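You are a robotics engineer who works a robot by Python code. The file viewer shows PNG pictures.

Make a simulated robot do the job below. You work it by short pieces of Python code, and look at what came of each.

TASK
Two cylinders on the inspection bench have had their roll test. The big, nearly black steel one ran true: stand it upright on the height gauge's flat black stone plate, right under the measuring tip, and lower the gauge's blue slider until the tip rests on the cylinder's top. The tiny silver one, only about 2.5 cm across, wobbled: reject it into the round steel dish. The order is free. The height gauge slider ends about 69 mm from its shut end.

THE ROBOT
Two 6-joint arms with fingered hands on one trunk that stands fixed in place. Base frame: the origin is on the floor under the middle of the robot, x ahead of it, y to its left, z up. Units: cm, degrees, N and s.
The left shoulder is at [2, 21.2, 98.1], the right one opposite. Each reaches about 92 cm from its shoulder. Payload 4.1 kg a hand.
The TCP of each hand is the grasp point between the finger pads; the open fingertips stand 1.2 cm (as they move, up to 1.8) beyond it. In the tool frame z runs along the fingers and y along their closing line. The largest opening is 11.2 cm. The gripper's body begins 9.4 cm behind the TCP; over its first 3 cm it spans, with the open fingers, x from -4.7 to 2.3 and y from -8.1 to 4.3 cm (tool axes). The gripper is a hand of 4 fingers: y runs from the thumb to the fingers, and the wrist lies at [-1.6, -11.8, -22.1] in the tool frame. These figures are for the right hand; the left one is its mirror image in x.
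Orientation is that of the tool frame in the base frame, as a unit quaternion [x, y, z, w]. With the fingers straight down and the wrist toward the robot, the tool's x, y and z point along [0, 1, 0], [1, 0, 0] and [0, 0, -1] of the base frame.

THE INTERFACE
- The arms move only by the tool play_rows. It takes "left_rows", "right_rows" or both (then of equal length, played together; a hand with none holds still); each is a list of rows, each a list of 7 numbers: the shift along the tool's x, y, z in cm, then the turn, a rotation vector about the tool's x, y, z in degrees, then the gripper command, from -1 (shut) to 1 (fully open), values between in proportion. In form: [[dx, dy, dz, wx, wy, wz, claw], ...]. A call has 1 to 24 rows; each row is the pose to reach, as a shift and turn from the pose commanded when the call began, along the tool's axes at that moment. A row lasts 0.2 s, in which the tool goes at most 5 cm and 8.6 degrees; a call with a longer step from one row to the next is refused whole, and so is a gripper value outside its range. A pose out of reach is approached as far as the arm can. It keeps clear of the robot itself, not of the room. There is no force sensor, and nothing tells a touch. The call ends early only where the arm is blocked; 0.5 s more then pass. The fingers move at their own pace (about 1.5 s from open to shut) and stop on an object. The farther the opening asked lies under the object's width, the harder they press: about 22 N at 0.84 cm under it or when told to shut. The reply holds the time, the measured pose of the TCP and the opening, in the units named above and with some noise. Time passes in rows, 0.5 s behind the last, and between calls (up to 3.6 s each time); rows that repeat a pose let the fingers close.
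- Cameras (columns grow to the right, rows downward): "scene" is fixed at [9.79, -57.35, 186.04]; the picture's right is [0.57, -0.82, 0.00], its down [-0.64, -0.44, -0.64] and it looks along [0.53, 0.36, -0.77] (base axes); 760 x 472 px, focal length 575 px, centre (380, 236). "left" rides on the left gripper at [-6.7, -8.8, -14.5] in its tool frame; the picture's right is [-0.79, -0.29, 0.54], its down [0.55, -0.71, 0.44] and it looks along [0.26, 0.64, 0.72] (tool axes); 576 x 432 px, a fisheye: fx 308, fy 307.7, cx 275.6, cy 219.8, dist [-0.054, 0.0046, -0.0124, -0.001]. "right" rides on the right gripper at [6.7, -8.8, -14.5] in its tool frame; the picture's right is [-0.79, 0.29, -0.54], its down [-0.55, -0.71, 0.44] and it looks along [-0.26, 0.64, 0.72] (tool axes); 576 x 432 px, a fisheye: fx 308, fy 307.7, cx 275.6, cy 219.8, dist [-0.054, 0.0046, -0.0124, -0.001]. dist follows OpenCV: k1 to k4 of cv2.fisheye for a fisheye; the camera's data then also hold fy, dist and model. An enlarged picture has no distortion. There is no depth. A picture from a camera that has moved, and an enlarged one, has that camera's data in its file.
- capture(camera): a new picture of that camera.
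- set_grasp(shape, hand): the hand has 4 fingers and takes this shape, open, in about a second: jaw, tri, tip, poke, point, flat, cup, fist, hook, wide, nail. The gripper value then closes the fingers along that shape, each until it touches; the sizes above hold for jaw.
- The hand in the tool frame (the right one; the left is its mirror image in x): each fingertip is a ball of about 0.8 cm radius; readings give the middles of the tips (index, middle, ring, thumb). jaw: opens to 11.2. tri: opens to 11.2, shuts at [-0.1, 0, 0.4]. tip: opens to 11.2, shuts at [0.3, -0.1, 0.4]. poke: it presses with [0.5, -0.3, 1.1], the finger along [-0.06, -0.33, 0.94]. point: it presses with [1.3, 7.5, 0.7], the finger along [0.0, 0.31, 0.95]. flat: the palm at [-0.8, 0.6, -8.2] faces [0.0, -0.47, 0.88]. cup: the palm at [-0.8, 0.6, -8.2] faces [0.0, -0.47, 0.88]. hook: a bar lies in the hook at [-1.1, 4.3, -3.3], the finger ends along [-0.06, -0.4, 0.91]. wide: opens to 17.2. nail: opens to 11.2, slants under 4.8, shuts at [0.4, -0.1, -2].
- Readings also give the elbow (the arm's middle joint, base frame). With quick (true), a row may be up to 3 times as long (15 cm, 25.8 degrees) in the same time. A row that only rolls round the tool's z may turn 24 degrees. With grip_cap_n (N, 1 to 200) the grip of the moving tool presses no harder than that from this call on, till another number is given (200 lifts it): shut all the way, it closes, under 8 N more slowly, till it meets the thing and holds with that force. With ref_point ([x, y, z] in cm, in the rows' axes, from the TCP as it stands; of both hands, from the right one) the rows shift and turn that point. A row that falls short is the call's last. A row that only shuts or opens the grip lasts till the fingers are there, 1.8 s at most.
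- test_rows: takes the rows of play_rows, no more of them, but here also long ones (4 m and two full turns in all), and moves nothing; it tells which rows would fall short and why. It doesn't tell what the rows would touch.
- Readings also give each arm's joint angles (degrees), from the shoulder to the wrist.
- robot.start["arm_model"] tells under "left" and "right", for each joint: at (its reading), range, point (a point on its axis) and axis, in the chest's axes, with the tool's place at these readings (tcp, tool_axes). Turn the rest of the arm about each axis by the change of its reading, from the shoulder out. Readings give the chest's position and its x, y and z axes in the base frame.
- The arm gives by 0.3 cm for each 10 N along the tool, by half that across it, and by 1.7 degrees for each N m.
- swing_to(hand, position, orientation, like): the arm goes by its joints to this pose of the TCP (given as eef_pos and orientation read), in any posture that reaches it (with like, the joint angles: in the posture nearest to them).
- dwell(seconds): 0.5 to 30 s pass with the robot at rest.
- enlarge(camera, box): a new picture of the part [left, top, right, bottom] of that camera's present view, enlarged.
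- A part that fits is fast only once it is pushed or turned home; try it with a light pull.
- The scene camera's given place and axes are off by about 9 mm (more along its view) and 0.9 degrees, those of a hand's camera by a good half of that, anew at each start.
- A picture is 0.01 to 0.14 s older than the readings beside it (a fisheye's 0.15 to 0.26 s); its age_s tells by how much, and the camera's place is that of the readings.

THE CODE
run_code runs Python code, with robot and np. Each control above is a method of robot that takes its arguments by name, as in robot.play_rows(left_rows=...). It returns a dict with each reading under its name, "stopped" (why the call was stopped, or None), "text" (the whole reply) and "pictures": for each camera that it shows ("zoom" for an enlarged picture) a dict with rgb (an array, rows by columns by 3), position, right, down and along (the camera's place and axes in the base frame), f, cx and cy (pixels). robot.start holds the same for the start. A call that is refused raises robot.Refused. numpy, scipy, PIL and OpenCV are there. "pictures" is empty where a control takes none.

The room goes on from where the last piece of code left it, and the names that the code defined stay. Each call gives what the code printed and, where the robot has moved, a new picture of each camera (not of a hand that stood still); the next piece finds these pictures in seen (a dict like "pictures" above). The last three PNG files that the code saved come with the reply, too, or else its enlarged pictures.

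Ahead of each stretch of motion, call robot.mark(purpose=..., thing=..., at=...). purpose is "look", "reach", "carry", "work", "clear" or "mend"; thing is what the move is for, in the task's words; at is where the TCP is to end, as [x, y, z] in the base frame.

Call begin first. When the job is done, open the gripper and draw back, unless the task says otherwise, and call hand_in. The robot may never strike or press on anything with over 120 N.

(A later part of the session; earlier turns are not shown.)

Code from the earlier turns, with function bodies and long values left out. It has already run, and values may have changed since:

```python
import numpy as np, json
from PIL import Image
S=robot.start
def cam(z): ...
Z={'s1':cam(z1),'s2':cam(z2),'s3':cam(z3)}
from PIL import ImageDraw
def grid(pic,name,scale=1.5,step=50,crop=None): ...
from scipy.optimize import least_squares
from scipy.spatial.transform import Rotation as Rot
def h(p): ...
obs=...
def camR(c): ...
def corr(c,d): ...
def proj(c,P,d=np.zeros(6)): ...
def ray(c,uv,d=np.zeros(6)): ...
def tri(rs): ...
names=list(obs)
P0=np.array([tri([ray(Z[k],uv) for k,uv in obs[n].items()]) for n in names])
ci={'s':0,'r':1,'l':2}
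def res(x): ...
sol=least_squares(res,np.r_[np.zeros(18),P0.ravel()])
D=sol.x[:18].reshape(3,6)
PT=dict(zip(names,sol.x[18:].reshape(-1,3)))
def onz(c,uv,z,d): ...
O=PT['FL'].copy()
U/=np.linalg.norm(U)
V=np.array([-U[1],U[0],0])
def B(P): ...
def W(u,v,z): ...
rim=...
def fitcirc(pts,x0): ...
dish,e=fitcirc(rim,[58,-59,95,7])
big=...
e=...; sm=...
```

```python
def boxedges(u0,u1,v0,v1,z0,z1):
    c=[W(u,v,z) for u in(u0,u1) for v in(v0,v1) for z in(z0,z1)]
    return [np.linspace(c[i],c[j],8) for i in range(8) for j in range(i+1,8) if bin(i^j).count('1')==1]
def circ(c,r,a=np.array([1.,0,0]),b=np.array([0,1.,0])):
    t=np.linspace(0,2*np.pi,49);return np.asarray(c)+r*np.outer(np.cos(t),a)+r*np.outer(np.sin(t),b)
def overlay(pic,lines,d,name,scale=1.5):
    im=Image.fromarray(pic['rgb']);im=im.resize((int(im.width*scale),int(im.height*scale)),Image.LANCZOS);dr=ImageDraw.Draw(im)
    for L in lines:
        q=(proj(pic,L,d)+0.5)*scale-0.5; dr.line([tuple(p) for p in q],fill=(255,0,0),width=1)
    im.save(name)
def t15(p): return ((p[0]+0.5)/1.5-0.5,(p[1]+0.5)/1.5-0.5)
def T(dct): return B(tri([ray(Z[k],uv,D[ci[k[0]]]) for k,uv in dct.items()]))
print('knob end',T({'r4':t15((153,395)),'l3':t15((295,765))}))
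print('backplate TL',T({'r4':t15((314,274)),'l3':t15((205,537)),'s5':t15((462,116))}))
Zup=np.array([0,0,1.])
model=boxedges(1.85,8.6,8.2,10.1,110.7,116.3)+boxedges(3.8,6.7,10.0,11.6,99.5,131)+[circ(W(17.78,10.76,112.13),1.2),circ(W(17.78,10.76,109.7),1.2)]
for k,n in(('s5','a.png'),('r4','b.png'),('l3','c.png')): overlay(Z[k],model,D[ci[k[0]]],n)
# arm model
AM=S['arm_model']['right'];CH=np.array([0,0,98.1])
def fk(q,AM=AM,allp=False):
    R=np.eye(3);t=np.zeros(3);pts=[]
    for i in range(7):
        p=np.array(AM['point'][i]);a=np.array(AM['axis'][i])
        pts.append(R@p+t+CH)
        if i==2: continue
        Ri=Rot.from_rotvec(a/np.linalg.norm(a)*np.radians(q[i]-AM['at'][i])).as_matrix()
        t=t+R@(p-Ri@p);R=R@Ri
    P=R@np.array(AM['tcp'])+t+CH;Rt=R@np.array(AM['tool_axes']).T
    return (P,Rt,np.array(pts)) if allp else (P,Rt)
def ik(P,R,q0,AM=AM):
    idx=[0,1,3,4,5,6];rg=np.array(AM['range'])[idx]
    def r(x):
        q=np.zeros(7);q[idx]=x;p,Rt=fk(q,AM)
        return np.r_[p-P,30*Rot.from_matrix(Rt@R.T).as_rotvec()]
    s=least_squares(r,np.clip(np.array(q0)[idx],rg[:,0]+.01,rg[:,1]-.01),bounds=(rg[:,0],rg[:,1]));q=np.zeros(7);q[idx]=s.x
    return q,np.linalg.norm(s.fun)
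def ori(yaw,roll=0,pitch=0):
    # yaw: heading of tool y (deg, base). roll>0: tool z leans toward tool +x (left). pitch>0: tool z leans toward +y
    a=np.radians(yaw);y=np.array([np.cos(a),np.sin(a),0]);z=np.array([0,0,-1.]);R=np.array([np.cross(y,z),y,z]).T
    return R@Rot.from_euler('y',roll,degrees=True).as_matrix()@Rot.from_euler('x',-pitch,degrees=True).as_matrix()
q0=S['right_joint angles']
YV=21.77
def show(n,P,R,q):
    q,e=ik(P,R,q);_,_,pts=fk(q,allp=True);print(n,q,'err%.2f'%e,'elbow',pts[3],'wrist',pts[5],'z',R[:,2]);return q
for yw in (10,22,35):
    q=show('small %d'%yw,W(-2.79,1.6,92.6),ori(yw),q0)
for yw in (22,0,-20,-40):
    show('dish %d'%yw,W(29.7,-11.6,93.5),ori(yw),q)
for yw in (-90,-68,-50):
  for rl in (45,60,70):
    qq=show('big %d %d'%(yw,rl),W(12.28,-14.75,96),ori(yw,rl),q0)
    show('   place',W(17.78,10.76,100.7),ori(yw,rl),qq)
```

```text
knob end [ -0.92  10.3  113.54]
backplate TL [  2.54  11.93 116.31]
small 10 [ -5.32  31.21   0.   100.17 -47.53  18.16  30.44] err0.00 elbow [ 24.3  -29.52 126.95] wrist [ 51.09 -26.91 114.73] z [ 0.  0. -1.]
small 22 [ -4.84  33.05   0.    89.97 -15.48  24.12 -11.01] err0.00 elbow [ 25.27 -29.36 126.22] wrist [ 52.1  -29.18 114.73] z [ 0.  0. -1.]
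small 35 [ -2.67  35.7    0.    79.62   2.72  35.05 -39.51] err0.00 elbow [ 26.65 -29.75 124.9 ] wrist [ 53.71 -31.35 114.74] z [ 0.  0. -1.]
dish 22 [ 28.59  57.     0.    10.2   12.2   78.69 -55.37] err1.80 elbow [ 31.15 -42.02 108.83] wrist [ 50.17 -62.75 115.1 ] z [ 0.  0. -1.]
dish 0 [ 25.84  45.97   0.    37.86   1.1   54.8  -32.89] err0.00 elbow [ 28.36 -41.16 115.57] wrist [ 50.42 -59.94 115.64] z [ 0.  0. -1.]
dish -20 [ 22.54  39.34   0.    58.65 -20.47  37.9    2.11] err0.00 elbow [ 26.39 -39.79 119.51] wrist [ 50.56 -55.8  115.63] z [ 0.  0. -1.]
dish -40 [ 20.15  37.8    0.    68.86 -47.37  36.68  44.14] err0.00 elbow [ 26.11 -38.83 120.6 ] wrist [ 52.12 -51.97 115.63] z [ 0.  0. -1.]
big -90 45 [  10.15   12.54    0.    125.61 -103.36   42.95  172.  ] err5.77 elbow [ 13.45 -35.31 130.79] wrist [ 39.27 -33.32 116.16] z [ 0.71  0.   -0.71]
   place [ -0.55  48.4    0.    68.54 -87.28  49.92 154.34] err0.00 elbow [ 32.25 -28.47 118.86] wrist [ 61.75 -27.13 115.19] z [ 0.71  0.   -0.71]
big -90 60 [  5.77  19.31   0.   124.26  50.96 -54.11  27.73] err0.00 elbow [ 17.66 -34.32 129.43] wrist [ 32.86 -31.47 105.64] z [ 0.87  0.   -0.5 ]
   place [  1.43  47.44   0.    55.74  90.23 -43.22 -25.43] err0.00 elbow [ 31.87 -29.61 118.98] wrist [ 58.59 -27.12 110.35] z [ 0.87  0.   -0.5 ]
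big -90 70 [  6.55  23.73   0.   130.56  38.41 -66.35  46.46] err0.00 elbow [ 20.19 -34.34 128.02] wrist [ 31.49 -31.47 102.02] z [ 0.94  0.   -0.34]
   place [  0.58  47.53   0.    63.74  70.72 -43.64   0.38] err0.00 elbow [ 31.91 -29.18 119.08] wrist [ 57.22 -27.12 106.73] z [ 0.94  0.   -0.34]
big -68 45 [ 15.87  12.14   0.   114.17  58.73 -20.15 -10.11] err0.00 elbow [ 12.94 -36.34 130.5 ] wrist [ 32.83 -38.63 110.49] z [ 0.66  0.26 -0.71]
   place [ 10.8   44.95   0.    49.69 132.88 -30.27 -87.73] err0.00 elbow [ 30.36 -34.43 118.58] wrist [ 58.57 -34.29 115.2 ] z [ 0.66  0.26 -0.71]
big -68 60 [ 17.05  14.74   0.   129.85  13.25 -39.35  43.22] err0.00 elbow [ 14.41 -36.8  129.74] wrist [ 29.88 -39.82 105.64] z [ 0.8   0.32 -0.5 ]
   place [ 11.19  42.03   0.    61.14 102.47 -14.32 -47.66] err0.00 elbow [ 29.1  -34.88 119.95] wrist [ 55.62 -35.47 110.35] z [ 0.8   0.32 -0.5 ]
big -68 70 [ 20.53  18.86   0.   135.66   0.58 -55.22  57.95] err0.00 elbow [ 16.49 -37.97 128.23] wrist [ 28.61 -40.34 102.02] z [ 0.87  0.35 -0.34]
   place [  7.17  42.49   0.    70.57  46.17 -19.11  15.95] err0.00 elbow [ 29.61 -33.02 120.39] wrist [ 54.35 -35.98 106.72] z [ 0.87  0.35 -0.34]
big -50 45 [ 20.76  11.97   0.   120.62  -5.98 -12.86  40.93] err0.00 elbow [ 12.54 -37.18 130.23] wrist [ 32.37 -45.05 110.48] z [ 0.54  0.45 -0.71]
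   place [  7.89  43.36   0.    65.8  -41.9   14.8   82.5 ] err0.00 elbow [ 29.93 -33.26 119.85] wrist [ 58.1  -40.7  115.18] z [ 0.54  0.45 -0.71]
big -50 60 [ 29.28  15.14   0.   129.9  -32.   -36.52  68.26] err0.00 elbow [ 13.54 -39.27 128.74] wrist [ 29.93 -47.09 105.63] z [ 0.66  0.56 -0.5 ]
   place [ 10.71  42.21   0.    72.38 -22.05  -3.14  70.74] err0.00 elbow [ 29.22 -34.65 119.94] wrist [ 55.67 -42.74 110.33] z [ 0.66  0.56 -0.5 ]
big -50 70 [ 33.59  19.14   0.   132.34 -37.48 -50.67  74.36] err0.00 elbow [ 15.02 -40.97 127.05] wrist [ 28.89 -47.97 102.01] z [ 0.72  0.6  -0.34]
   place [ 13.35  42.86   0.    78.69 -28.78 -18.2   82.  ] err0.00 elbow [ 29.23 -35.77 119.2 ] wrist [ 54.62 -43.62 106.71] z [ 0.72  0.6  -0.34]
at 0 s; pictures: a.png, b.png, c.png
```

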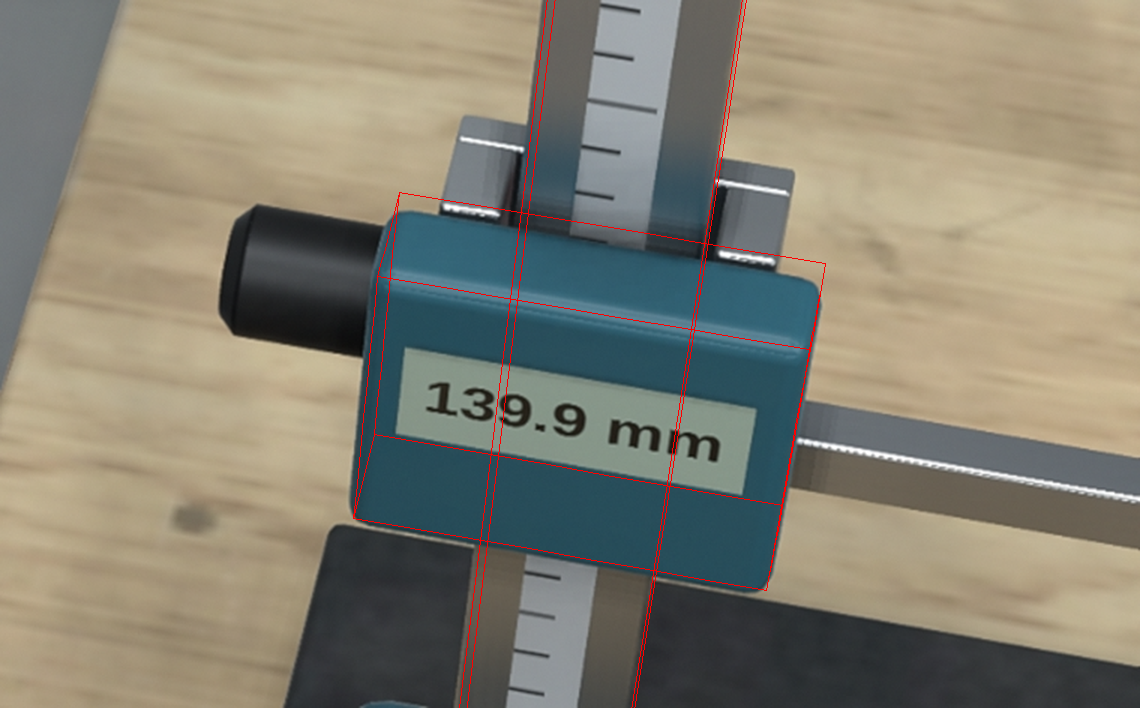

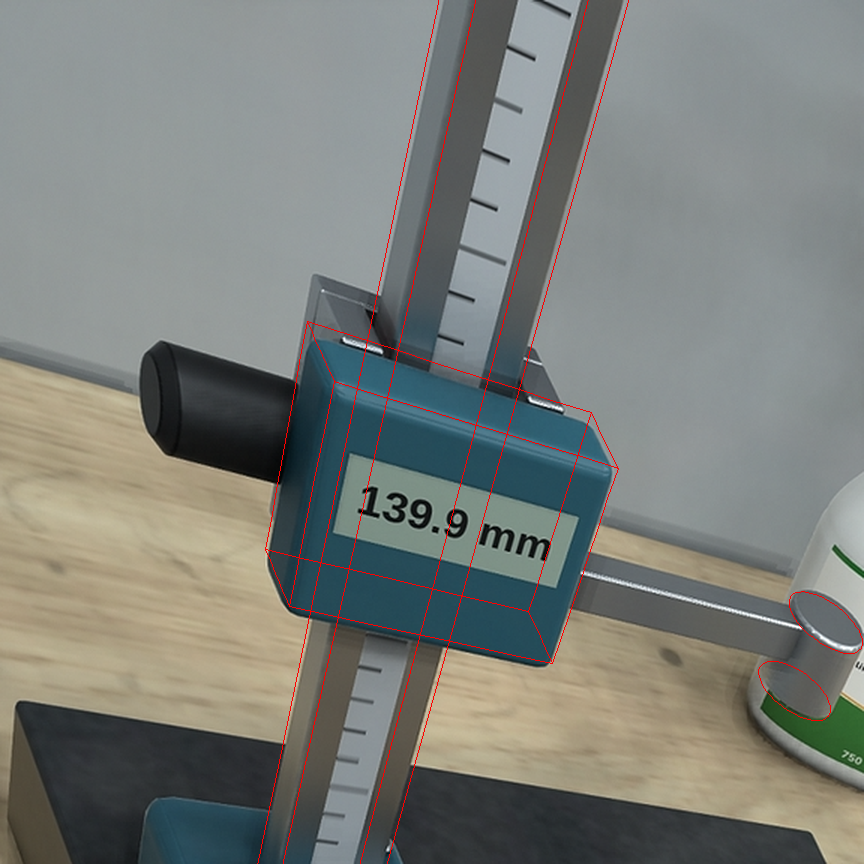

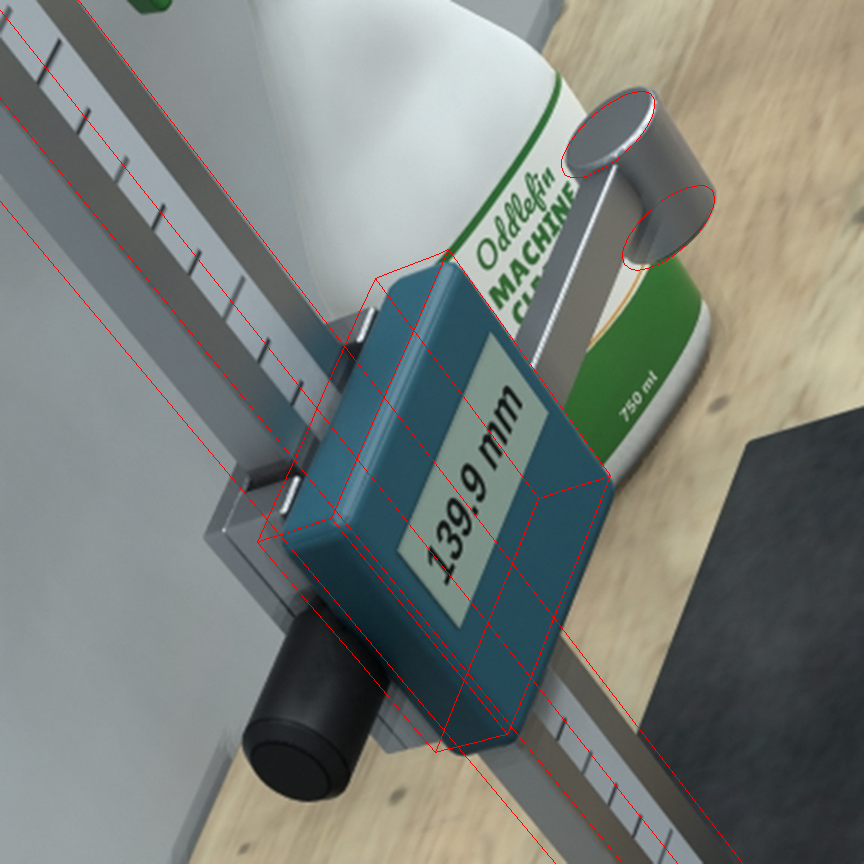

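```python
from scipy.spatial.transform import Slerp
BIG=np.array([52.9,-43.29,91.0]);TIP=W(17.78,10.76,95.7)
for rl in (60,65,70):
  for yp,yq in ((-68,-68),(-72,-76),(-75,-82),(-50,-45)):
    q=np.array([17,14,0,130,10,-40,45.])
    R1=ori(yp,rl);R2=ori(yq,rl);fw=R1[:,2]*[1,1,0];fw/=np.linalg.norm(fw)
    out=[]
    for P,R in ((BIG-6*fw+[0,0,14],R1),(BIG+[0,0,5.2],R1),(BIG+[0,0,12],R1),((BIG+TIP)/2+[0,0,9.6],ori((yp+yq)/2,rl)),(TIP+[0,0,7],R2),(TIP+[0,0,5.2],R2),(TIP-9*fw+[0,0,10],R2)):
        q,e=ik(P,R,q);out.append('%4.0f %4.0f %4.0f %4.0f%s'%(q[3],q[4],q[5],q[6],'!' if e>.05 else ''))
    print(rl,yp,yq,' | '.join(out))
R1=ori(-72,65);fw=R1[:,2]*[1,1,0];fw/=np.linalg.norm(fw)
qa,e=ik(BIG-6*fw+[0,0,14],R1,[17,14,0,130,10,-40,45.]);print(qa)
for s in np.linspace(0,1,11):
    q=np.array(q0)*(1-s)+qa*s;P,R,pts=fk(q,allp=True);print(P,B(P),R[:,2],pts[5])
```

```text
60 -68 -68  128   20  -20   35 |  130   14  -39   43 |  121   29  -24   27 |   94   59  -18   -2 |   60  111  -15  -57 |   61  103  -14  -49 |   78  100  -11  -45
60 -72 -76  126   35  -22   22 |  129   22  -41   39 |  121   39  -27   20 |   94   65  -25   -4 |   59   97  -26  -39 |   61   92  -25  -34 |   80   86  -24  -27
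60 -75 -82  126   43  -25   16 |  128   28  -43   36 |  120   45  -30   17 |   94   68  -31   -5 |   58   94  -34  -33 |   59   90  -33  -29 |   80   84  -33  -21
60 -50 -45  129  -61  -31   95 |  130  -32  -36   68 |  127  -38  -26   78 |  104  -35  -17   79 |   75  -73  -11  118 |   76  -64  -11  108 |   85  -84  -18  125
65 -68 -68  133    5  -29   51 |  133    6  -47   52 |  127   16  -32   43 |  100   37  -24   24 |   63   88  -13  -30 |   64   77  -14  -18 |   82   64  -13   -6
65 -72 -76  132   19  -30   40 |  133   14  -49   48 |  126   26  -34   37 |   99   48  -29   16 |   63   82  -25  -20 |   65   76  -25  -14 |   84   68  -25   -6
65 -75 -82  132   28  -32   34 |  132   20  -50   46 |  125   32  -36   32 |   98   54  -34   12 |   62   82  -33  -18 |   64   78  -33  -13 |   84   71  -34   -5
65 -50 -45  130  -59  -37   94 |  131  -35  -43   72 |  128  -40  -33   81 |  106  -37  -24   82 |   77  -60  -15  107 |   77  -55  -16  102 |   87  -72  -21  116
70 -68 -68  137   -3  -38   60 |  135    1  -55   58 |  131    7  -40   53 |  105   23  -31   40 |   68   56  -16    6 |   70   47  -19   15 |   89   35  -20   27
70 -72 -76  137    9  -39   52 |  135    9  -57   55 |  130   17  -42   48 |  103   35  -35   32 |   68   64  -26    1 |   69   59  -28    7 |   89   51  -29   15
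70 -75 -82  137   18  -40   47 |  135   14  -58   53 |  130   23  -44   44 |  102   43  -39   27 |   66   69  -34   -1 |   68   65  -34    3 |   88   59  -36   11
70 -50 -45  131  -58  -44   94 |  132  -37  -50   75 |  130  -41  -41   83 |  107  -37  -30   85 |   78  -53  -20  103 |   78  -50  -21   99 |   88  -64  -26  111
[ 17.16  -2.23   0.   132.39  19.34 -30.03  40.41]
[ 30.67 -34.81 125.51] [ -3.82 -32.21 125.51] [ 0.  0. -1.] [ 19.4  -30.78 147.62]
[ 33.9  -31.63 122.55] [ -5.57 -28.03 122.55] [ 0.01  0.1  -0.99] [ 22.1  -30.85 144.74]
[ 36.76 -28.8  119.74] [ -7.15 -24.32 119.74] [ 0.03  0.23 -0.97] [ 24.44 -31.34 141.52]
[ 39.38 -26.56 117.28] [ -8.25 -21.05 117.28] [ 0.06  0.35 -0.93] [ 26.33 -32.19 138.03]
[ 41.92 -25.22 115.25] [ -8.56 -18.2  115.25] [ 0.12  0.48 -0.87] [ 27.69 -33.32 134.34]
[ 44.39 -25.07 113.6 ] [ -7.78 -15.85 113.6 ] [ 0.2   0.58 -0.79] [ 28.46 -34.62 130.54]
[ 46.69 -26.34 112.15] [ -5.75 -14.18 112.15] [ 0.32  0.64 -0.7 ] [ 28.62 -36.   126.72]
[ 48.56 -29.15 110.71] [ -2.45 -13.49 110.71] [ 0.46  0.65 -0.6 ] [ 28.19 -37.35 122.96]
[ 49.57 -33.44 109.09] [  1.91 -14.14 109.09] [ 0.61  0.59 -0.52] [ 27.19 -38.57 119.35]
[ 49.25 -38.93 107.17] [  6.9  -16.47 107.17] [ 0.76  0.47 -0.46] [ 25.7  -39.59 115.96]
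[ 47.19 -45.14 105.  ] [ 11.9  -20.69 105.  ] [ 0.86  0.28 -0.42] [ 23.8  -40.32 112.86]
at 0 s; pictures: none, as the robot has not moved
```

```python
RL=66
R1=ori(-72,RL);fw=R1[:,2]*[1,1,0];fw/=np.linalg.norm(fw)
Ppre=BIG-6.5*fw+[0,0,13]
qa,e=ik(Ppre,R1,qa);print(Ppre,qa,e)
robot.mark(purpose='reach',thing='big, nearly black steel cylinder',at=[float(x) for x in BIG+[0,0,5.2]])
r=robot.swing_to(hand='right',position=[float(x) for x in Ppre],orientation=[float(x) for x in Rot.from_matrix(R1).as_quat()],like=[float(x) for x in qa])
print(r['text'])
```

```text
[ 46.72 -45.3  104.  ] [ 18.63  -1.21   0.   135.55  13.69 -34.28  46.13] 3.5676405640062114e-14
time: 3.3
left_eef_pos: [31.92, -3.09, 127.62]
left_orientation: [0.857, 0.515, 0.0, 0.0]
left_gripper_width: 11.17
left_shape: jaw
left_fingertips: [[-1.32, 6.28, 0.39], [1.11, 6.46, 0.35], [3.4, 6.37, -0.05], [0.06, -6.37, 0.24]]
left_joint angles: [-67.0, 11.7, 0.0, 77.9, -30.1, 78.8, 36.1]
left_elbow: [6.44, 23.85, 135.12]
right_eef_pos: [46.76, -45.25, 104.01]
right_orientation: [0.828, 0.129, 0.539, -0.086]
right_gripper_width: 11.15
right_shape: jaw
right_fingertips: [[1.17, 6.31, 0.41], [-1.05, 6.42, 0.46], [-3.41, 6.38, 0.01], [0.02, -6.3, 0.2]]
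right_joint angles: [18.7, -1.4, 0.0, 135.5, 13.7, -34.0, 46.2]
right_elbow: [4.42, -34.78, 132.9]
chest position: [0.02, 0.1, 98.11]
chest axes: [[1.0, 0.0, 0.0], [0.0, 1.0, 0.0], [0.0, 0.0, 1.0]]
at 3 s; pictures: scene, right
```

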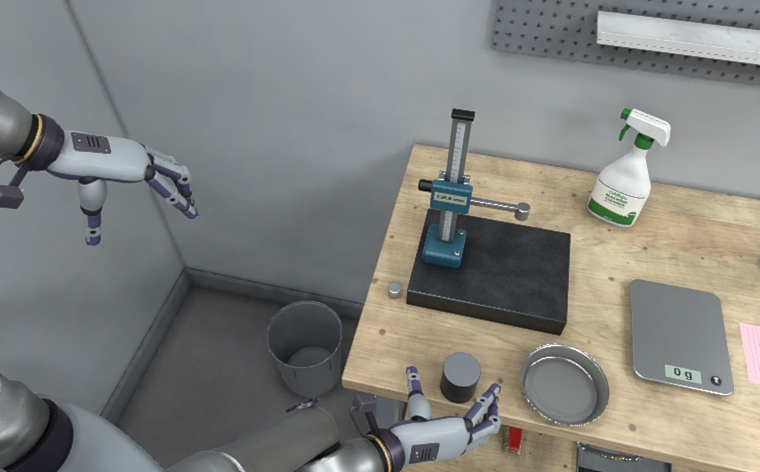

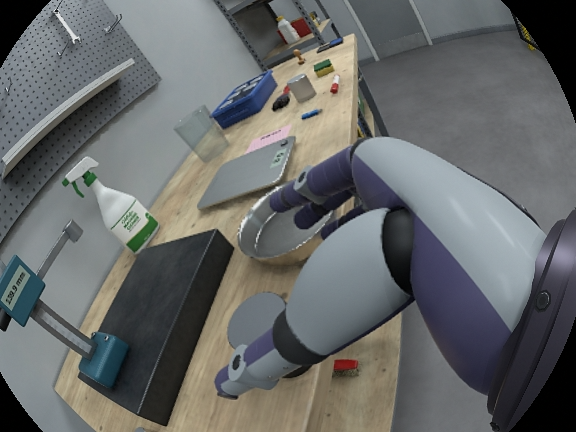

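```python
Z['r5']=cam(robot.enlarge(camera='right',box=[60,200,320,432]))
Z['r6']=cam(robot.enlarge(camera='right',box=[0,200,150,400]))
Z['s6']=cam(robot.enlarge(camera='scene',box=[390,340,530,440]))
model2=model+boxedges(0,29.55,0,21.58,91,95.7)+[circ(big[:3],3.09),circ([big[0],big[1],91],3.09),circ(dish[:3],dish[3]),circ(sm[:3],1.2)]
overlay(Z['r5'],model2,D[1],'a.png',2);overlay(Z['r6'],model2,D[1],'b.png',2)
def pose(r,h='right'): return np.array(r[h+'_eef_pos']),Rot.from_quat(r[h+'_orientation']).as_matrix()
def tipsW(r,h='right'):
    p,R=pose(r,h);return p+np.array(r[h+'_fingertips'])@R.T
def balls(c,r,rad=0.8,h='right'): return [circ(t,rad,np.array(c['right']),np.array(c['down'])) for t in tipsW(r,h)]
overlay(Z['s6'],model2+balls(Z['s6'],r),D[0],'c.png',1.5)
print(Z['r5']['f'],Z['r6']['f'])
```

```text
395.1 256.6
at 3 s; pictures: a.png, b.png, c.png
```

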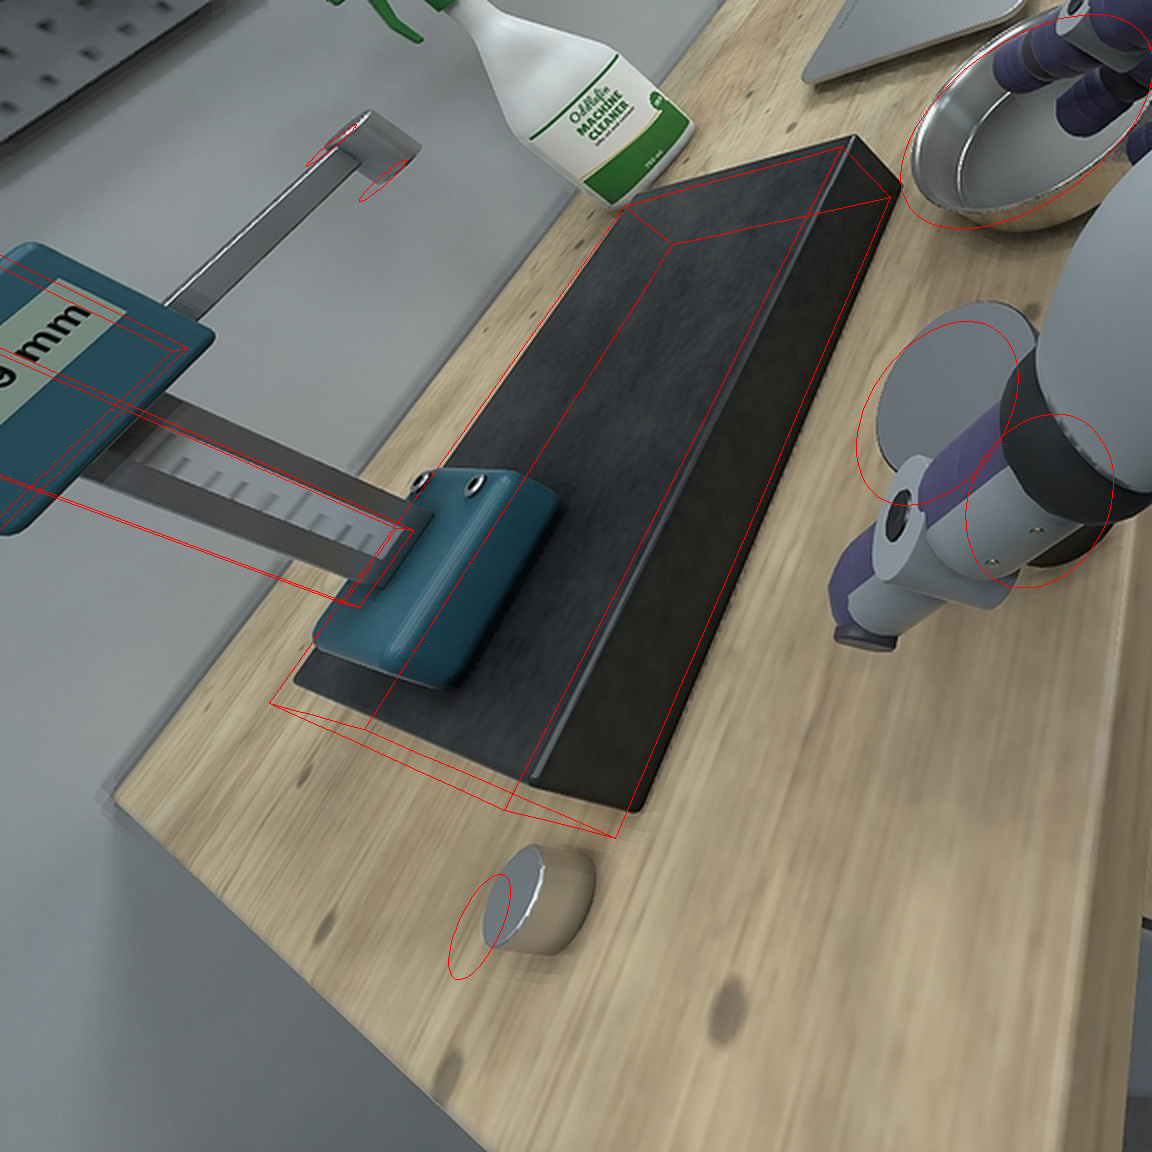

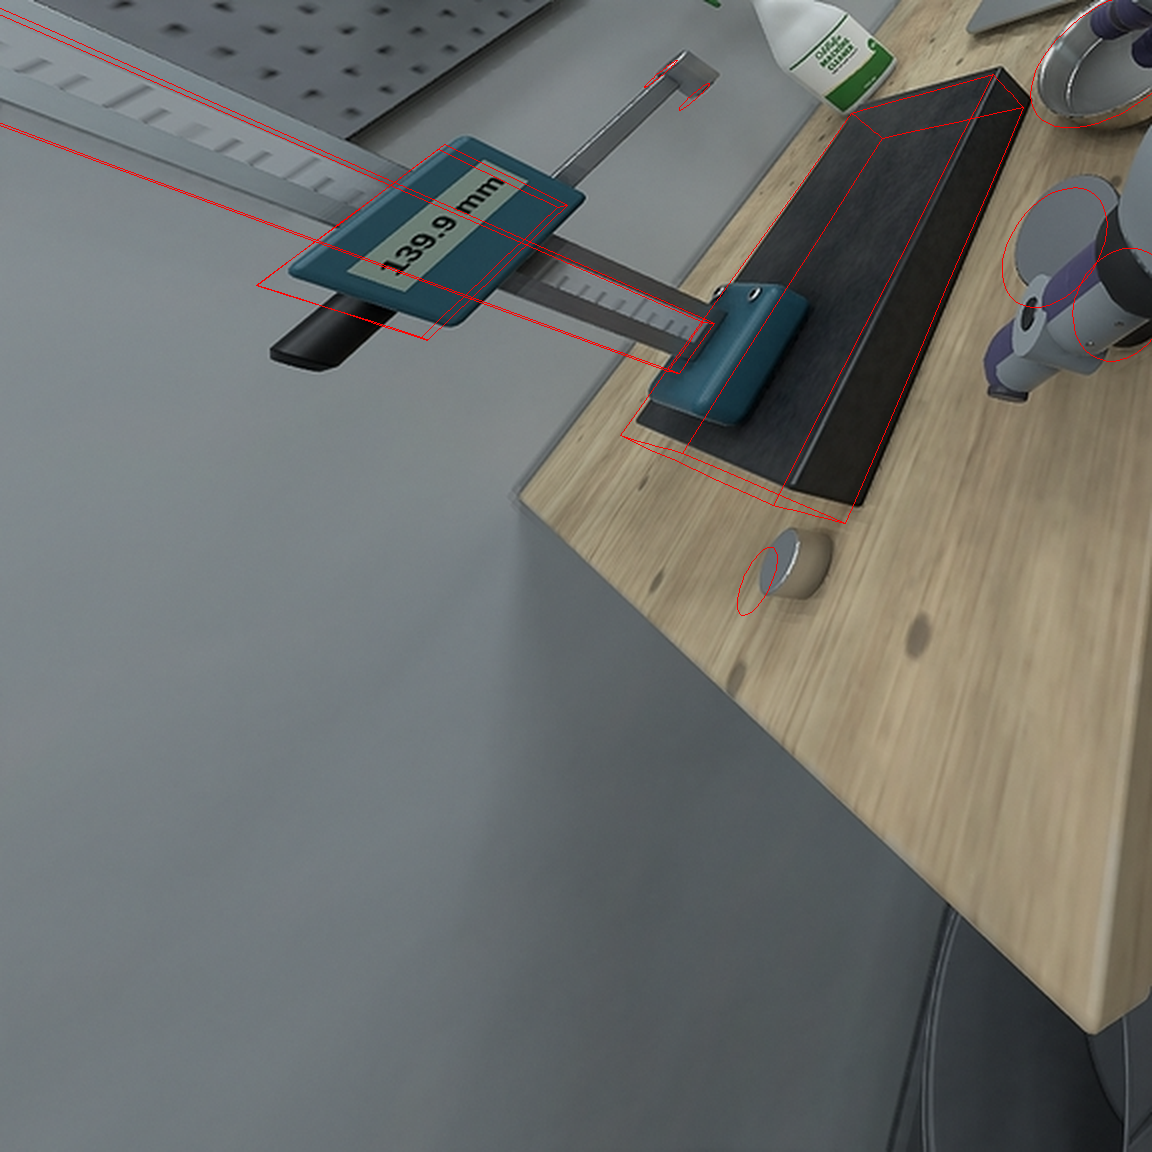

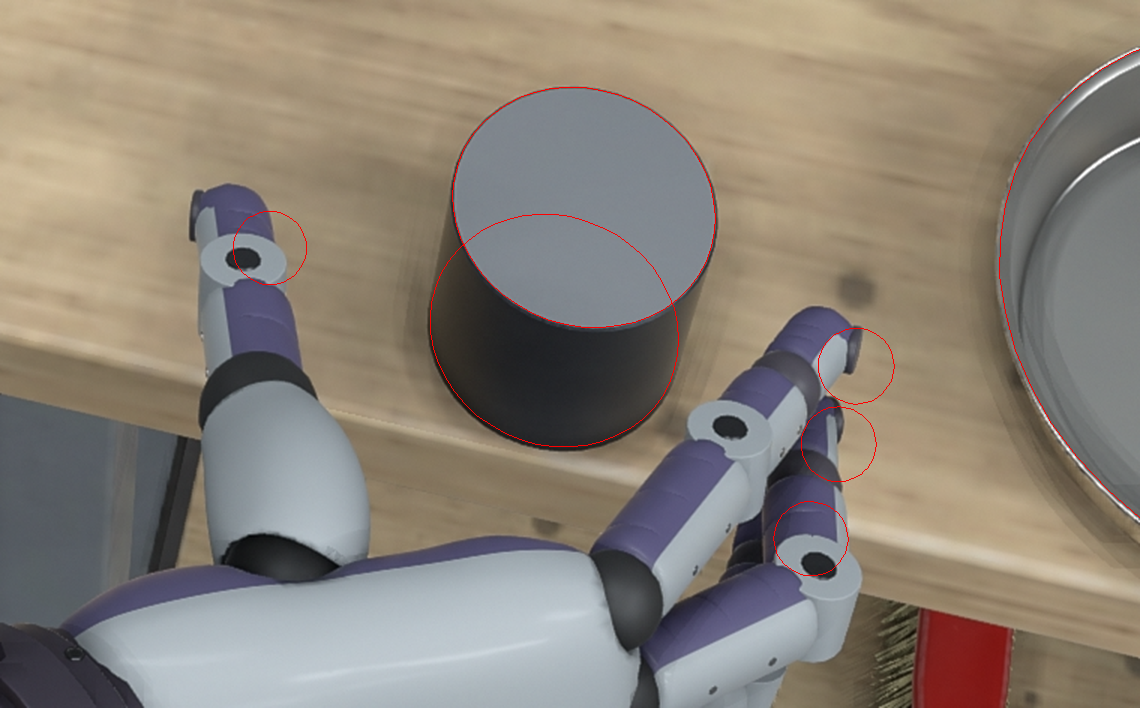

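```python
for n,p in dict(FL=(533,783),FLb=(638,813),FR=(856,135),FRb=(902,187),BL=(291,682),screw=(474,486),tiptop=(346,131),small=(513,899),k1=(304,775),k2=(448,1078),k3=(728,1012),k4=(792,127),dTR=(58,278),dBR=(126,312)).items(): obs[n]['r5']=h(p)
for n,p in dict(dTL=(347,271),dBL=(392,290)).items(): obs[n]['r6']=h(p)
tw=tipsW(r)
anch=[('s6',t15((231,219)),tw[3],0.12),('s6',t15((817,342)),tw[0],0.12)]
grp={}  # picture -> pose group (own small reading noise)
def gof(k): return tuple(np.round(Z[k]['position'],2)) if k[0]=='r' else None
def BA(verbose=True):
    global D,PT,O,U,V,DG
    names=list(obs);groups=sorted({gof(k) for n in names for k in obs[n] if k[0]=='r'})
    ng=len(groups)
    def dd(k,Dm,G): return Dm[ci[k[0]]]+(G[groups.index(gof(k))] if k[0]=='r' and gof(k) in groups else 0)
    def res(x):
        Dm=x[:18].reshape(3,6);G=x[18:18+6*ng].reshape(-1,6);P=x[18+6*ng:].reshape(-1,3);r=[]
        for i,n in enumerate(names):
            for k,uv in obs[n].items():
                p,v=ray(Z[k],uv,dd(k,Dm,G));w=P[i]-p;L=np.linalg.norm(w)
                r+=list(np.cross(v,w/L)/np.hypot(0.0008,0.04/L))
        for k,uv,Pa,s in anch:
            p,v=ray(Z[k],uv,dd(k,Dm,G));r+=list(np.cross(v,Pa-p)/s)
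        r+=list(Dm[0]/[.5,.5,.8,.5,.5,.5]);r+=list(Dm[1]/[.3,.3,.45,.3,.3,.3]);r+=list(Dm[2]/[.3,.3,.45,.3,.3,.3])
        r+=list((G/[.04,.04,.04,.1,.1,.1]).ravel())
        I={n:P[i] for i,n in enumerate(names)}
        t=np.array([I[n][2] for n in('FL','FR','BR','BL')]);r+=list((t-t.mean())/0.04)
        t=np.array([I[n][2] for n in('FLb','FRb','BLb','k1','k2','k3','k4')]);r+=list((t-t.mean())/0.04)
        for a in('FL','FR','BL'): r+=list((I[a]-I[a+'b'])[:2]/0.05)
        return np.array(r)
    P0=np.array([PT[n] if n in PT else tri([ray(Z[k],uv) for k,uv in obs[n].items()]) for n in names])
    s=least_squares(res,np.r_[D.ravel(),np.zeros(6*ng),P0.ravel()],loss='soft_l1',f_scale=2)
    D=s.x[:18].reshape(3,6);PT=dict(zip(names,s.x[18+6*ng:].reshape(-1,3)));DG=dict(zip(groups,s.x[18:18+6*ng].reshape(-1,6)))
    O=PT['FL'].copy(); O[2]=0
    U=(PT['FR']-PT['FL']+PT['BR']-PT['BL']);U[2]=0;U/=np.linalg.norm(U);V=np.array([-U[1],U[0],0])
    cov=np.linalg.inv(s.jac.T@s.jac);sd=np.sqrt(np.diag(cov))[18+6*ng:].reshape(-1,3)
    print(D,'rms',np.sqrt(np.mean(s.fun**2)),np.abs(s.fun).max(),'yawV',np.degrees(np.arctan2(V[1],V[0])))
    if verbose:
        for i,n in enumerate(names): print(n,PT[n],B(PT[n]),sd[i])
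def dk(k): return D[ci[k[0]]]+(DG.get(gof(k),0) if k[0]=='r' else 0)
BA()
ZT=PT['FLb'][2];ZP=PT['FL'][2]
def mk():
    zt=np.mean([PT[n][2] for n in('FLb','FRb','k1','k2','k3')]);zp=np.mean([PT[n][2] for n in('FL','FR','BR','BL')])
    a=B(PT['BR']);return boxedges(0,a[0],0,a[1],zt,zp)+[circ(PT['big'],3.12),circ([*PT['big'][:2],zt],3.12),circ(PT['small'],1.22),circ(PT['tiptop'],1.2)]
overlay(Z['r5'],mk()+balls(Z['r5'],r),dk('r5'),'a.png',2);overlay(Z['s6'],mk()+balls(Z['s6'],r),D[0],'c.png',1.5)
```

```text
[[-0.18  0.27 -0.8  -0.48 -0.12 -0.59]
 [ 0.23 -0.14  0.   -0.29  0.31 -0.13]
 [ 0.55 -0.    1.18  0.36  0.38  0.22]] rms 5.694663336457995 69.10135778140662 yawV 21.60432748583993
FL [ 62.48 -27.25  94.63] [ 0.    0.   94.63] [0.16 0.12 0.16]
FR [ 73.48 -55.08  94.63] [29.92 -0.02 94.63] [0.2  0.13 0.16]
BR [ 93.81 -47.17  94.63] [30.05 21.8  94.63] [0.3  0.16 0.17]
BL [ 82.75 -19.29  94.63] [ 0.06 21.78 94.63] [0.24 0.15 0.17]
FLb [ 62.48 -27.25  89.86] [-0.   -0.   89.86] [0.16 0.12 0.17]
FRb [ 73.48 -55.08  89.85] [29.92 -0.02 89.85] [0.2  0.13 0.17]
BLb [ 82.77 -19.29  89.86] [ 0.07 21.79 89.86] [0.25 0.15 0.18]
screw [ 73.05 -31.57  98.51] [ 7.9   8.24 98.51] [0.19 0.12 0.17]
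tiptop [ 79.04 -39.85 111.4 ] [ 17.8   10.75 111.4 ] [0.2  0.13 0.14]
small [ 62.92 -24.01  92.19] [-2.86  1.6  92.19] [0.17 0.12 0.18]
big [ 53.14 -44.24  96.79] [ 12.36 -14.94  96.79] [0.15 0.11 0.19]
k1 [ 75.04 -15.21  89.85] [-6.58 16.11 89.85] [0.23 0.16 0.18]
k2 [ 63.4  -18.88  89.82] [-7.45  3.94 89.82] [0.18 0.13 0.17]
k3 [ 54.62 -26.95  89.83] [-3.18 -7.2  89.83] [0.15 0.12 0.17]
k4 [ 91.75 -58.21  89.83] [39.56 15.81 89.83] [0.3  0.17 0.18]
dTL [ 70.93 -26.46 114.07] [  2.37   8.14 114.07] [0.16 0.13 0.14]
dTR [ 72.96 -31.66 114.1 ] [  7.95   8.12 114.1 ] [0.17 0.13 0.14]
dBL [ 70.82 -26.41 112.38] [  2.28   8.06 112.38] [0.18 0.13 0.14]
dBR [ 73.09 -31.65 112.12] [  7.99   8.25 112.12] [0.17 0.13 0.14]
corner [ 42.44 -26.34  89.87] [ -8.23 -18.3   89.87] [0.15 0.12 0.26]
at 3 s; pictures: a.png, c.png
```

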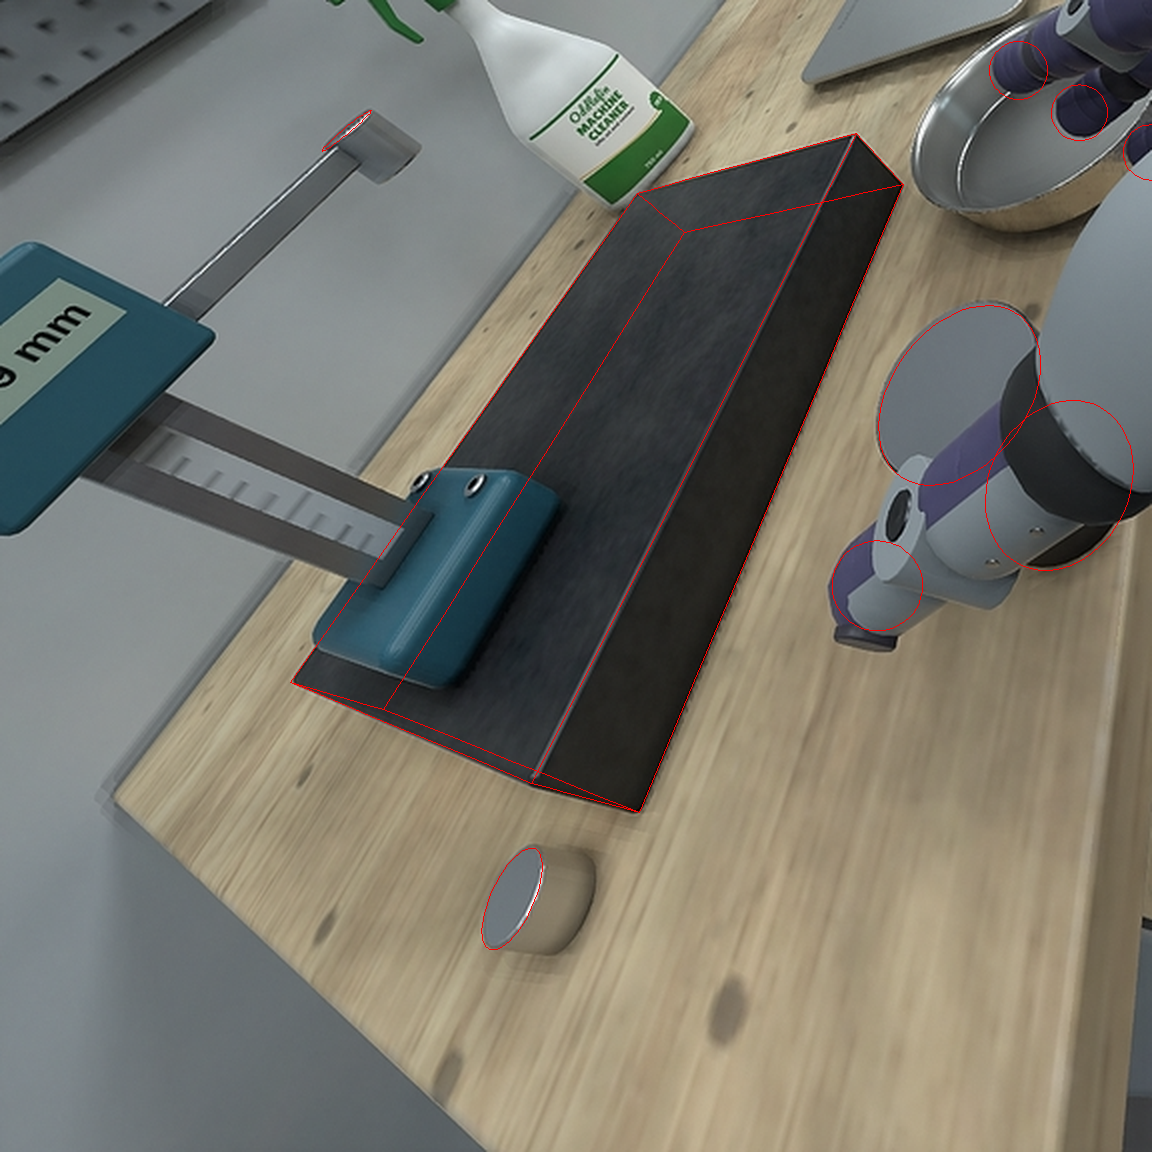

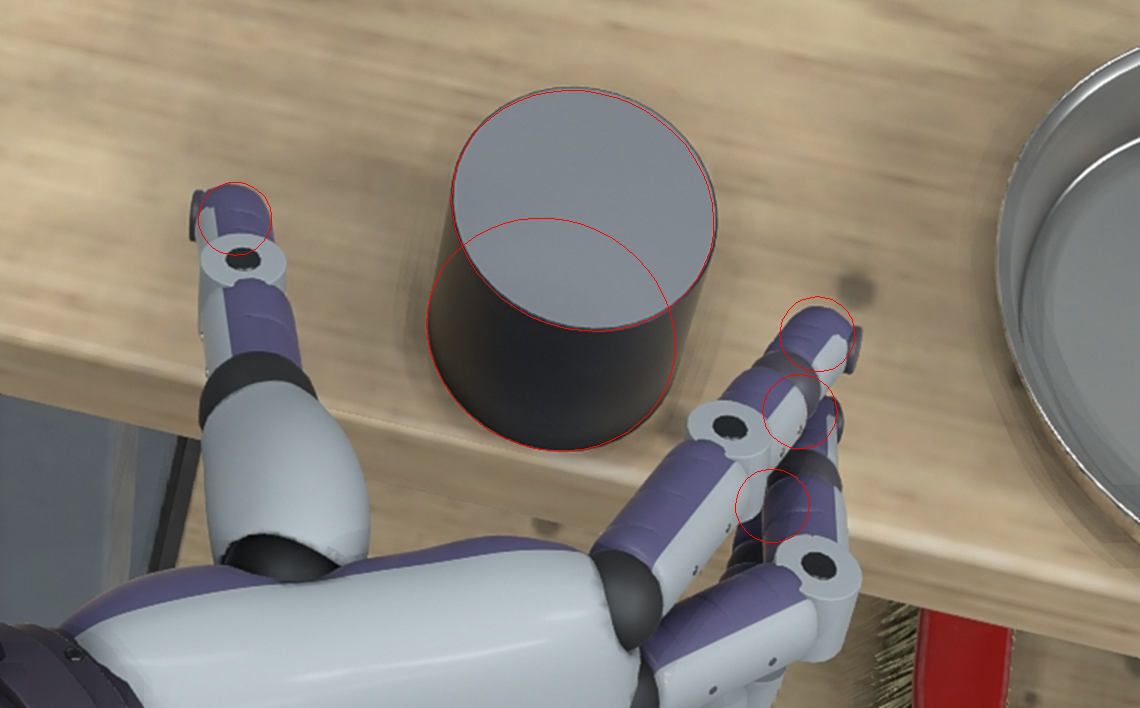

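```python
def resid(th=1.5):
    for n in obs:
        for k,uv in obs[n].items():
            e=proj(Z[k],PT[n],dk(k))-uv
            if np.linalg.norm(e)>th: print(n,k,e,uv)
resid()
print(DG)
```

```text
FL s4 [0.08 1.55] (267.25, 203.25)
k1 r3 [ 0.73 -1.65] (51.25, 277.25)
k1 r5 [ 8.67 75.46] (151.75, 387.25)
dTL s3 [1.61 1.18] (190, 175)
dTR s3 [0.96 2.44] (342, 200)
dBL s3 [-1.7  -4.23] (187, 213)
dBL r3 [-0.18 -3.7 ] (272.75, 109.25)
dBL l2 [ 2.77 -1.38] (29.25, 229.75)
dBR s3 [ 1.06 -1.26] (337, 238)
dBR l2 [1.86 1.37] (54.75, 170.75)
corner s4 [-1.75 -0.33] (126.75, 394.75)
corner r2 [ 1.59 -1.28] (100, 441)
{(np.float64(25.86), np.float64(-24.78), np.float64(139.87)): array([ 0.02, -0.02,  0.  ,  0.03,  0.07,  0.09]), (np.float64(33.95), np.float64(-40.22), np.float64(116.04)): array([-0.01,  0.01, -0.  , -0.06, -0.04, -0.1 ])}
at 3 s; pictures: none, as the robot has not moved
```

```python
obs['k1']['r5']=h((325,927));del obs['dBL']['r6']
BA();resid()
def fitcirc(pts,x0):
    def r_(x):
        return [np.hypot(*(onz(Z[k],uv,x[2],dk(k))[:2]-x[:2]))-x[3] for k,L in pts.items() for uv in L]
    s=least_squares(r_,x0); return s.x,np.abs(s.fun).max()
bigpts={'s2':[(231,282),(276,242),(329,292),(285,331),(243,255),(315,258),(247,316),(317,319)],'l2':[h(p) for p in [(798,452),(850,492),(986,395),(935,356),(860,375),(930,470)]],
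 'r5':[h(p) for p in[(876,420),(893,468),(905,349),(945,311),(985,301),(1020,313),(1037,342)]]}
big,e=fitcirc(bigpts,[53,-44,96.8,3.1]);print('big',big,e)
dish,e=fitcirc(rim,[62,-59,94,7]);print('dish',dish,e,B(dish[:3]))
state={'r':r}
def rows_for(poses,claws,P0,R0):
    out=[]
    for (P,R),c in zip(poses,claws):
        out.append([float(x) for x in np.r_[R0.T@(P-P0),Rot.from_matrix(R0.T@R).as_rotvec(degrees=True),c]])
    return out
CMD=[Ppre.copy(),R1.copy()]
from scipy.interpolate import CubicSpline,PchipInterpolator
def path(wps,n,ease=True):
    # wps: list of (P,R), beginning with the commanded pose; smooth curve, eased at both ends
    Ps=np.array([w[0] for w in wps]);Rs=Rot.from_matrix([w[1] for w in wps])
    rv=(Rs[0].inv()*Rs).as_rotvec(degrees=True)
    seg=np.maximum(np.linalg.norm(np.diff(Ps,axis=0),axis=1),np.linalg.norm(np.diff(rv,axis=0),axis=1)*0.55)
    t=np.r_[0,np.cumsum(seg)];f=PchipInterpolator(t,np.c_[Ps,rv])
    s=np.arange(1,n+1)/n
    if ease: s=0.35*s+0.65*(1-np.cos(np.pi*s))/2
    X=f(s*t[-1]);return [(x[:3],(Rs[0]*Rot.from_rotvec(x[3:],degrees=True)).as_matrix()) for x in X]
def play(poses,claws,test=False,**kw):
    if np.isscalar(claws): claws=[claws]*len(poses)
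    rows=rows_for(poses,claws,*CMD)
    if test: return robot.test_rows(right_rows=rows)['text']
    r=robot.play_rows(right_rows=rows,**kw);state['r']=r
    CMD[0],CMD[1]=poses[-1][0].copy(),poses[-1][1].copy()
    p,R=pose(r);print('t',r['time'],'stopped',r['stopped'],'pos',p,'err',p-CMD[0],'rot err',Rot.from_matrix(R@CMD[1].T).as_rotvec(degrees=True),'w',r['right_gripper_width'],'q',r['right_joint angles']);print(' tips',r['right_fingertips'])
    return r
ZT=np.mean([PT[n][2] for n in('FLb','FRb','k1','k2','k3')]);ZP=np.mean([PT[n][2] for n in('FL','FR','BR','BL')]);print(ZT,ZP)
G=np.array([big[0],big[1],ZT+5.1])-0.15*fw
ps=path([tuple(CMD),(G-2.2*fw+[0,0,1.6],R1),(G,R1)],7)
print(G,play(ps,1,test=True))
```

```text
[[-0.06  0.29 -0.92 -0.44 -0.2  -0.56]
 [ 0.29 -0.11 -0.05 -0.28  0.25 -0.03]
 [ 0.5   0.03  1.1   0.37  0.37  0.24]] rms 0.5895943112907036 3.115769358271092 yawV 21.537644463410835
FL [ 62.49 -27.21  94.68] [ 0.    0.   94.68] [0.16 0.12 0.16]
FR [ 73.46 -55.05  94.68] [29.92 -0.01 94.68] [0.2  0.13 0.16]
BR [ 93.81 -47.14  94.68] [30.03 21.82 94.68] [0.3  0.16 0.17]
BL [ 82.79 -19.25  94.69] [ 0.05 21.81 94.69] [0.24 0.15 0.17]
FLb [ 62.49 -27.21  89.9 ] [-0.   0.  89.9] [0.16 0.12 0.17]
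FRb [ 73.47 -55.05  89.88] [29.92 -0.01 89.88] [0.2  0.13 0.17]
BLb [ 82.81 -19.25  89.89] [ 0.05 21.82 89.89] [0.24 0.16 0.18]
screw [ 73.05 -31.54  98.57] [ 7.9   8.24 98.57] [0.19 0.12 0.16]
tiptop [ 79.04 -39.85 111.46] [ 17.83  10.76 111.46] [0.19 0.13 0.14]
small [ 62.91 -23.96  92.26] [-2.87  1.59 92.26] [0.17 0.12 0.18]
big [ 53.14 -44.23  96.8 ] [ 12.4  -14.94  96.8 ] [0.15 0.11 0.19]
k1 [ 74.97 -15.15  89.85] [-6.64 16.04 89.85] [0.22 0.15 0.18]
k2 [ 63.42 -18.82  89.85] [-7.46  3.95 89.85] [0.17 0.13 0.17]
k3 [ 54.62 -26.9   89.86] [-3.18 -7.2  89.86] [0.14 0.12 0.17]
k4 [ 91.76 -58.2   89.86] [39.57 15.85 89.86] [0.29 0.17 0.18]
dTL [ 70.93 -26.44 114.14] [  2.38   8.13 114.14] [0.16 0.13 0.14]
dTR [ 72.96 -31.65 114.16] [  7.97   8.12 114.16] [0.16 0.13 0.14]
dBL [ 71.1  -26.4  112.14] [  2.41   8.31 112.14] [0.21 0.13 0.17]
dBR [ 73.1  -31.64 112.18] [  8.01   8.24 112.18] [0.17 0.13 0.14]
corner [ 42.43 -26.3   89.88] [ -8.21 -18.32  89.88] [0.15 0.12 0.26]
dTL s3 [1.16 0.98] (190, 175)
dTR s3 [0.64 2.23] (342, 200)
dBL s3 [ 1.44 -3.26] (187, 213)
dBL r3 [-0.67 -1.75] (272.75, 109.25)
dBL l2 [3.06 0.99] (29.25, 229.75)
dBR s3 [ 0.81 -1.51] (337, 238)
dBR l2 [1.87 1.  ] (54.75, 170.75)
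corner s4 [-1.79 -0.28] (126.75, 394.75)
corner r2 [ 1.6  -1.28] (100, 441)
big [ 53.21 -44.25  96.87   3.14] 0.15913022504338814
dish [ 62.62 -59.51  93.78   7.44] 0.22709828976718516 [ 30.09 -11.73  93.78]
89.86873809662714 94.68095712837956
[ 53.07 -44.29  94.97] every row is in reach
right fingertips at the last pose, as now bent (base frame): [[55.8, -50.0, 95.9], [55.0, -50.4, 93.8], [53.7, -50.8, 91.9], [51.3, -38.1, 94.9]]
at 3 s; pictures: scene
```

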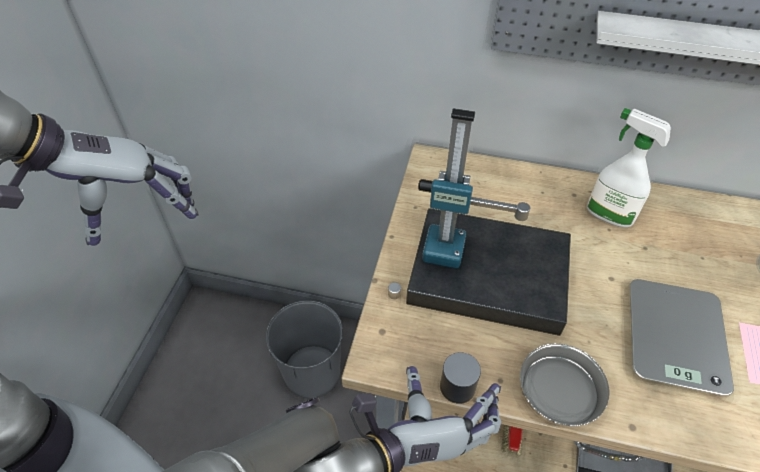

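```python
G=np.array([53.18,-44.25,ZT+4.85])-0.15*fw
ps=path([tuple(CMD),(G-2.2*fw+[0,0,1.6],R1),(G,R1)],7)
robot.mark(purpose='reach',thing='big, nearly black steel cylinder',at=[float(x) for x in G])
r=play(ps+[ps[-1]],[1,1,1,1,0.9,0.8,0.7,-1])
Z['s7']=cam(robot.enlarge(camera='scene',box=[390,330,530,430]))
Z['r7']=cam(robot.enlarge(camera='right',box=[170,150,400,380]))
```

```text
t 7.9 stopped None pos [ 53.29 -44.43  94.62] err [ 0.25 -0.13 -0.1 ] rot err [-0.02 -0.13 -0.19] w 6.76 q [18.6, 19.6, 0.0, 132.6, 10.1, -51.9, 51.3]
 tips [[0.9, 2.99, 0.4], [-1.01, 3.18, 0.33], [-3.04, 2.98, -0.09], [-0.08, -4.29, 0.54]]
at 8 s; pictures: scene, right, 022_zoom.png, 023_zoom.png
```

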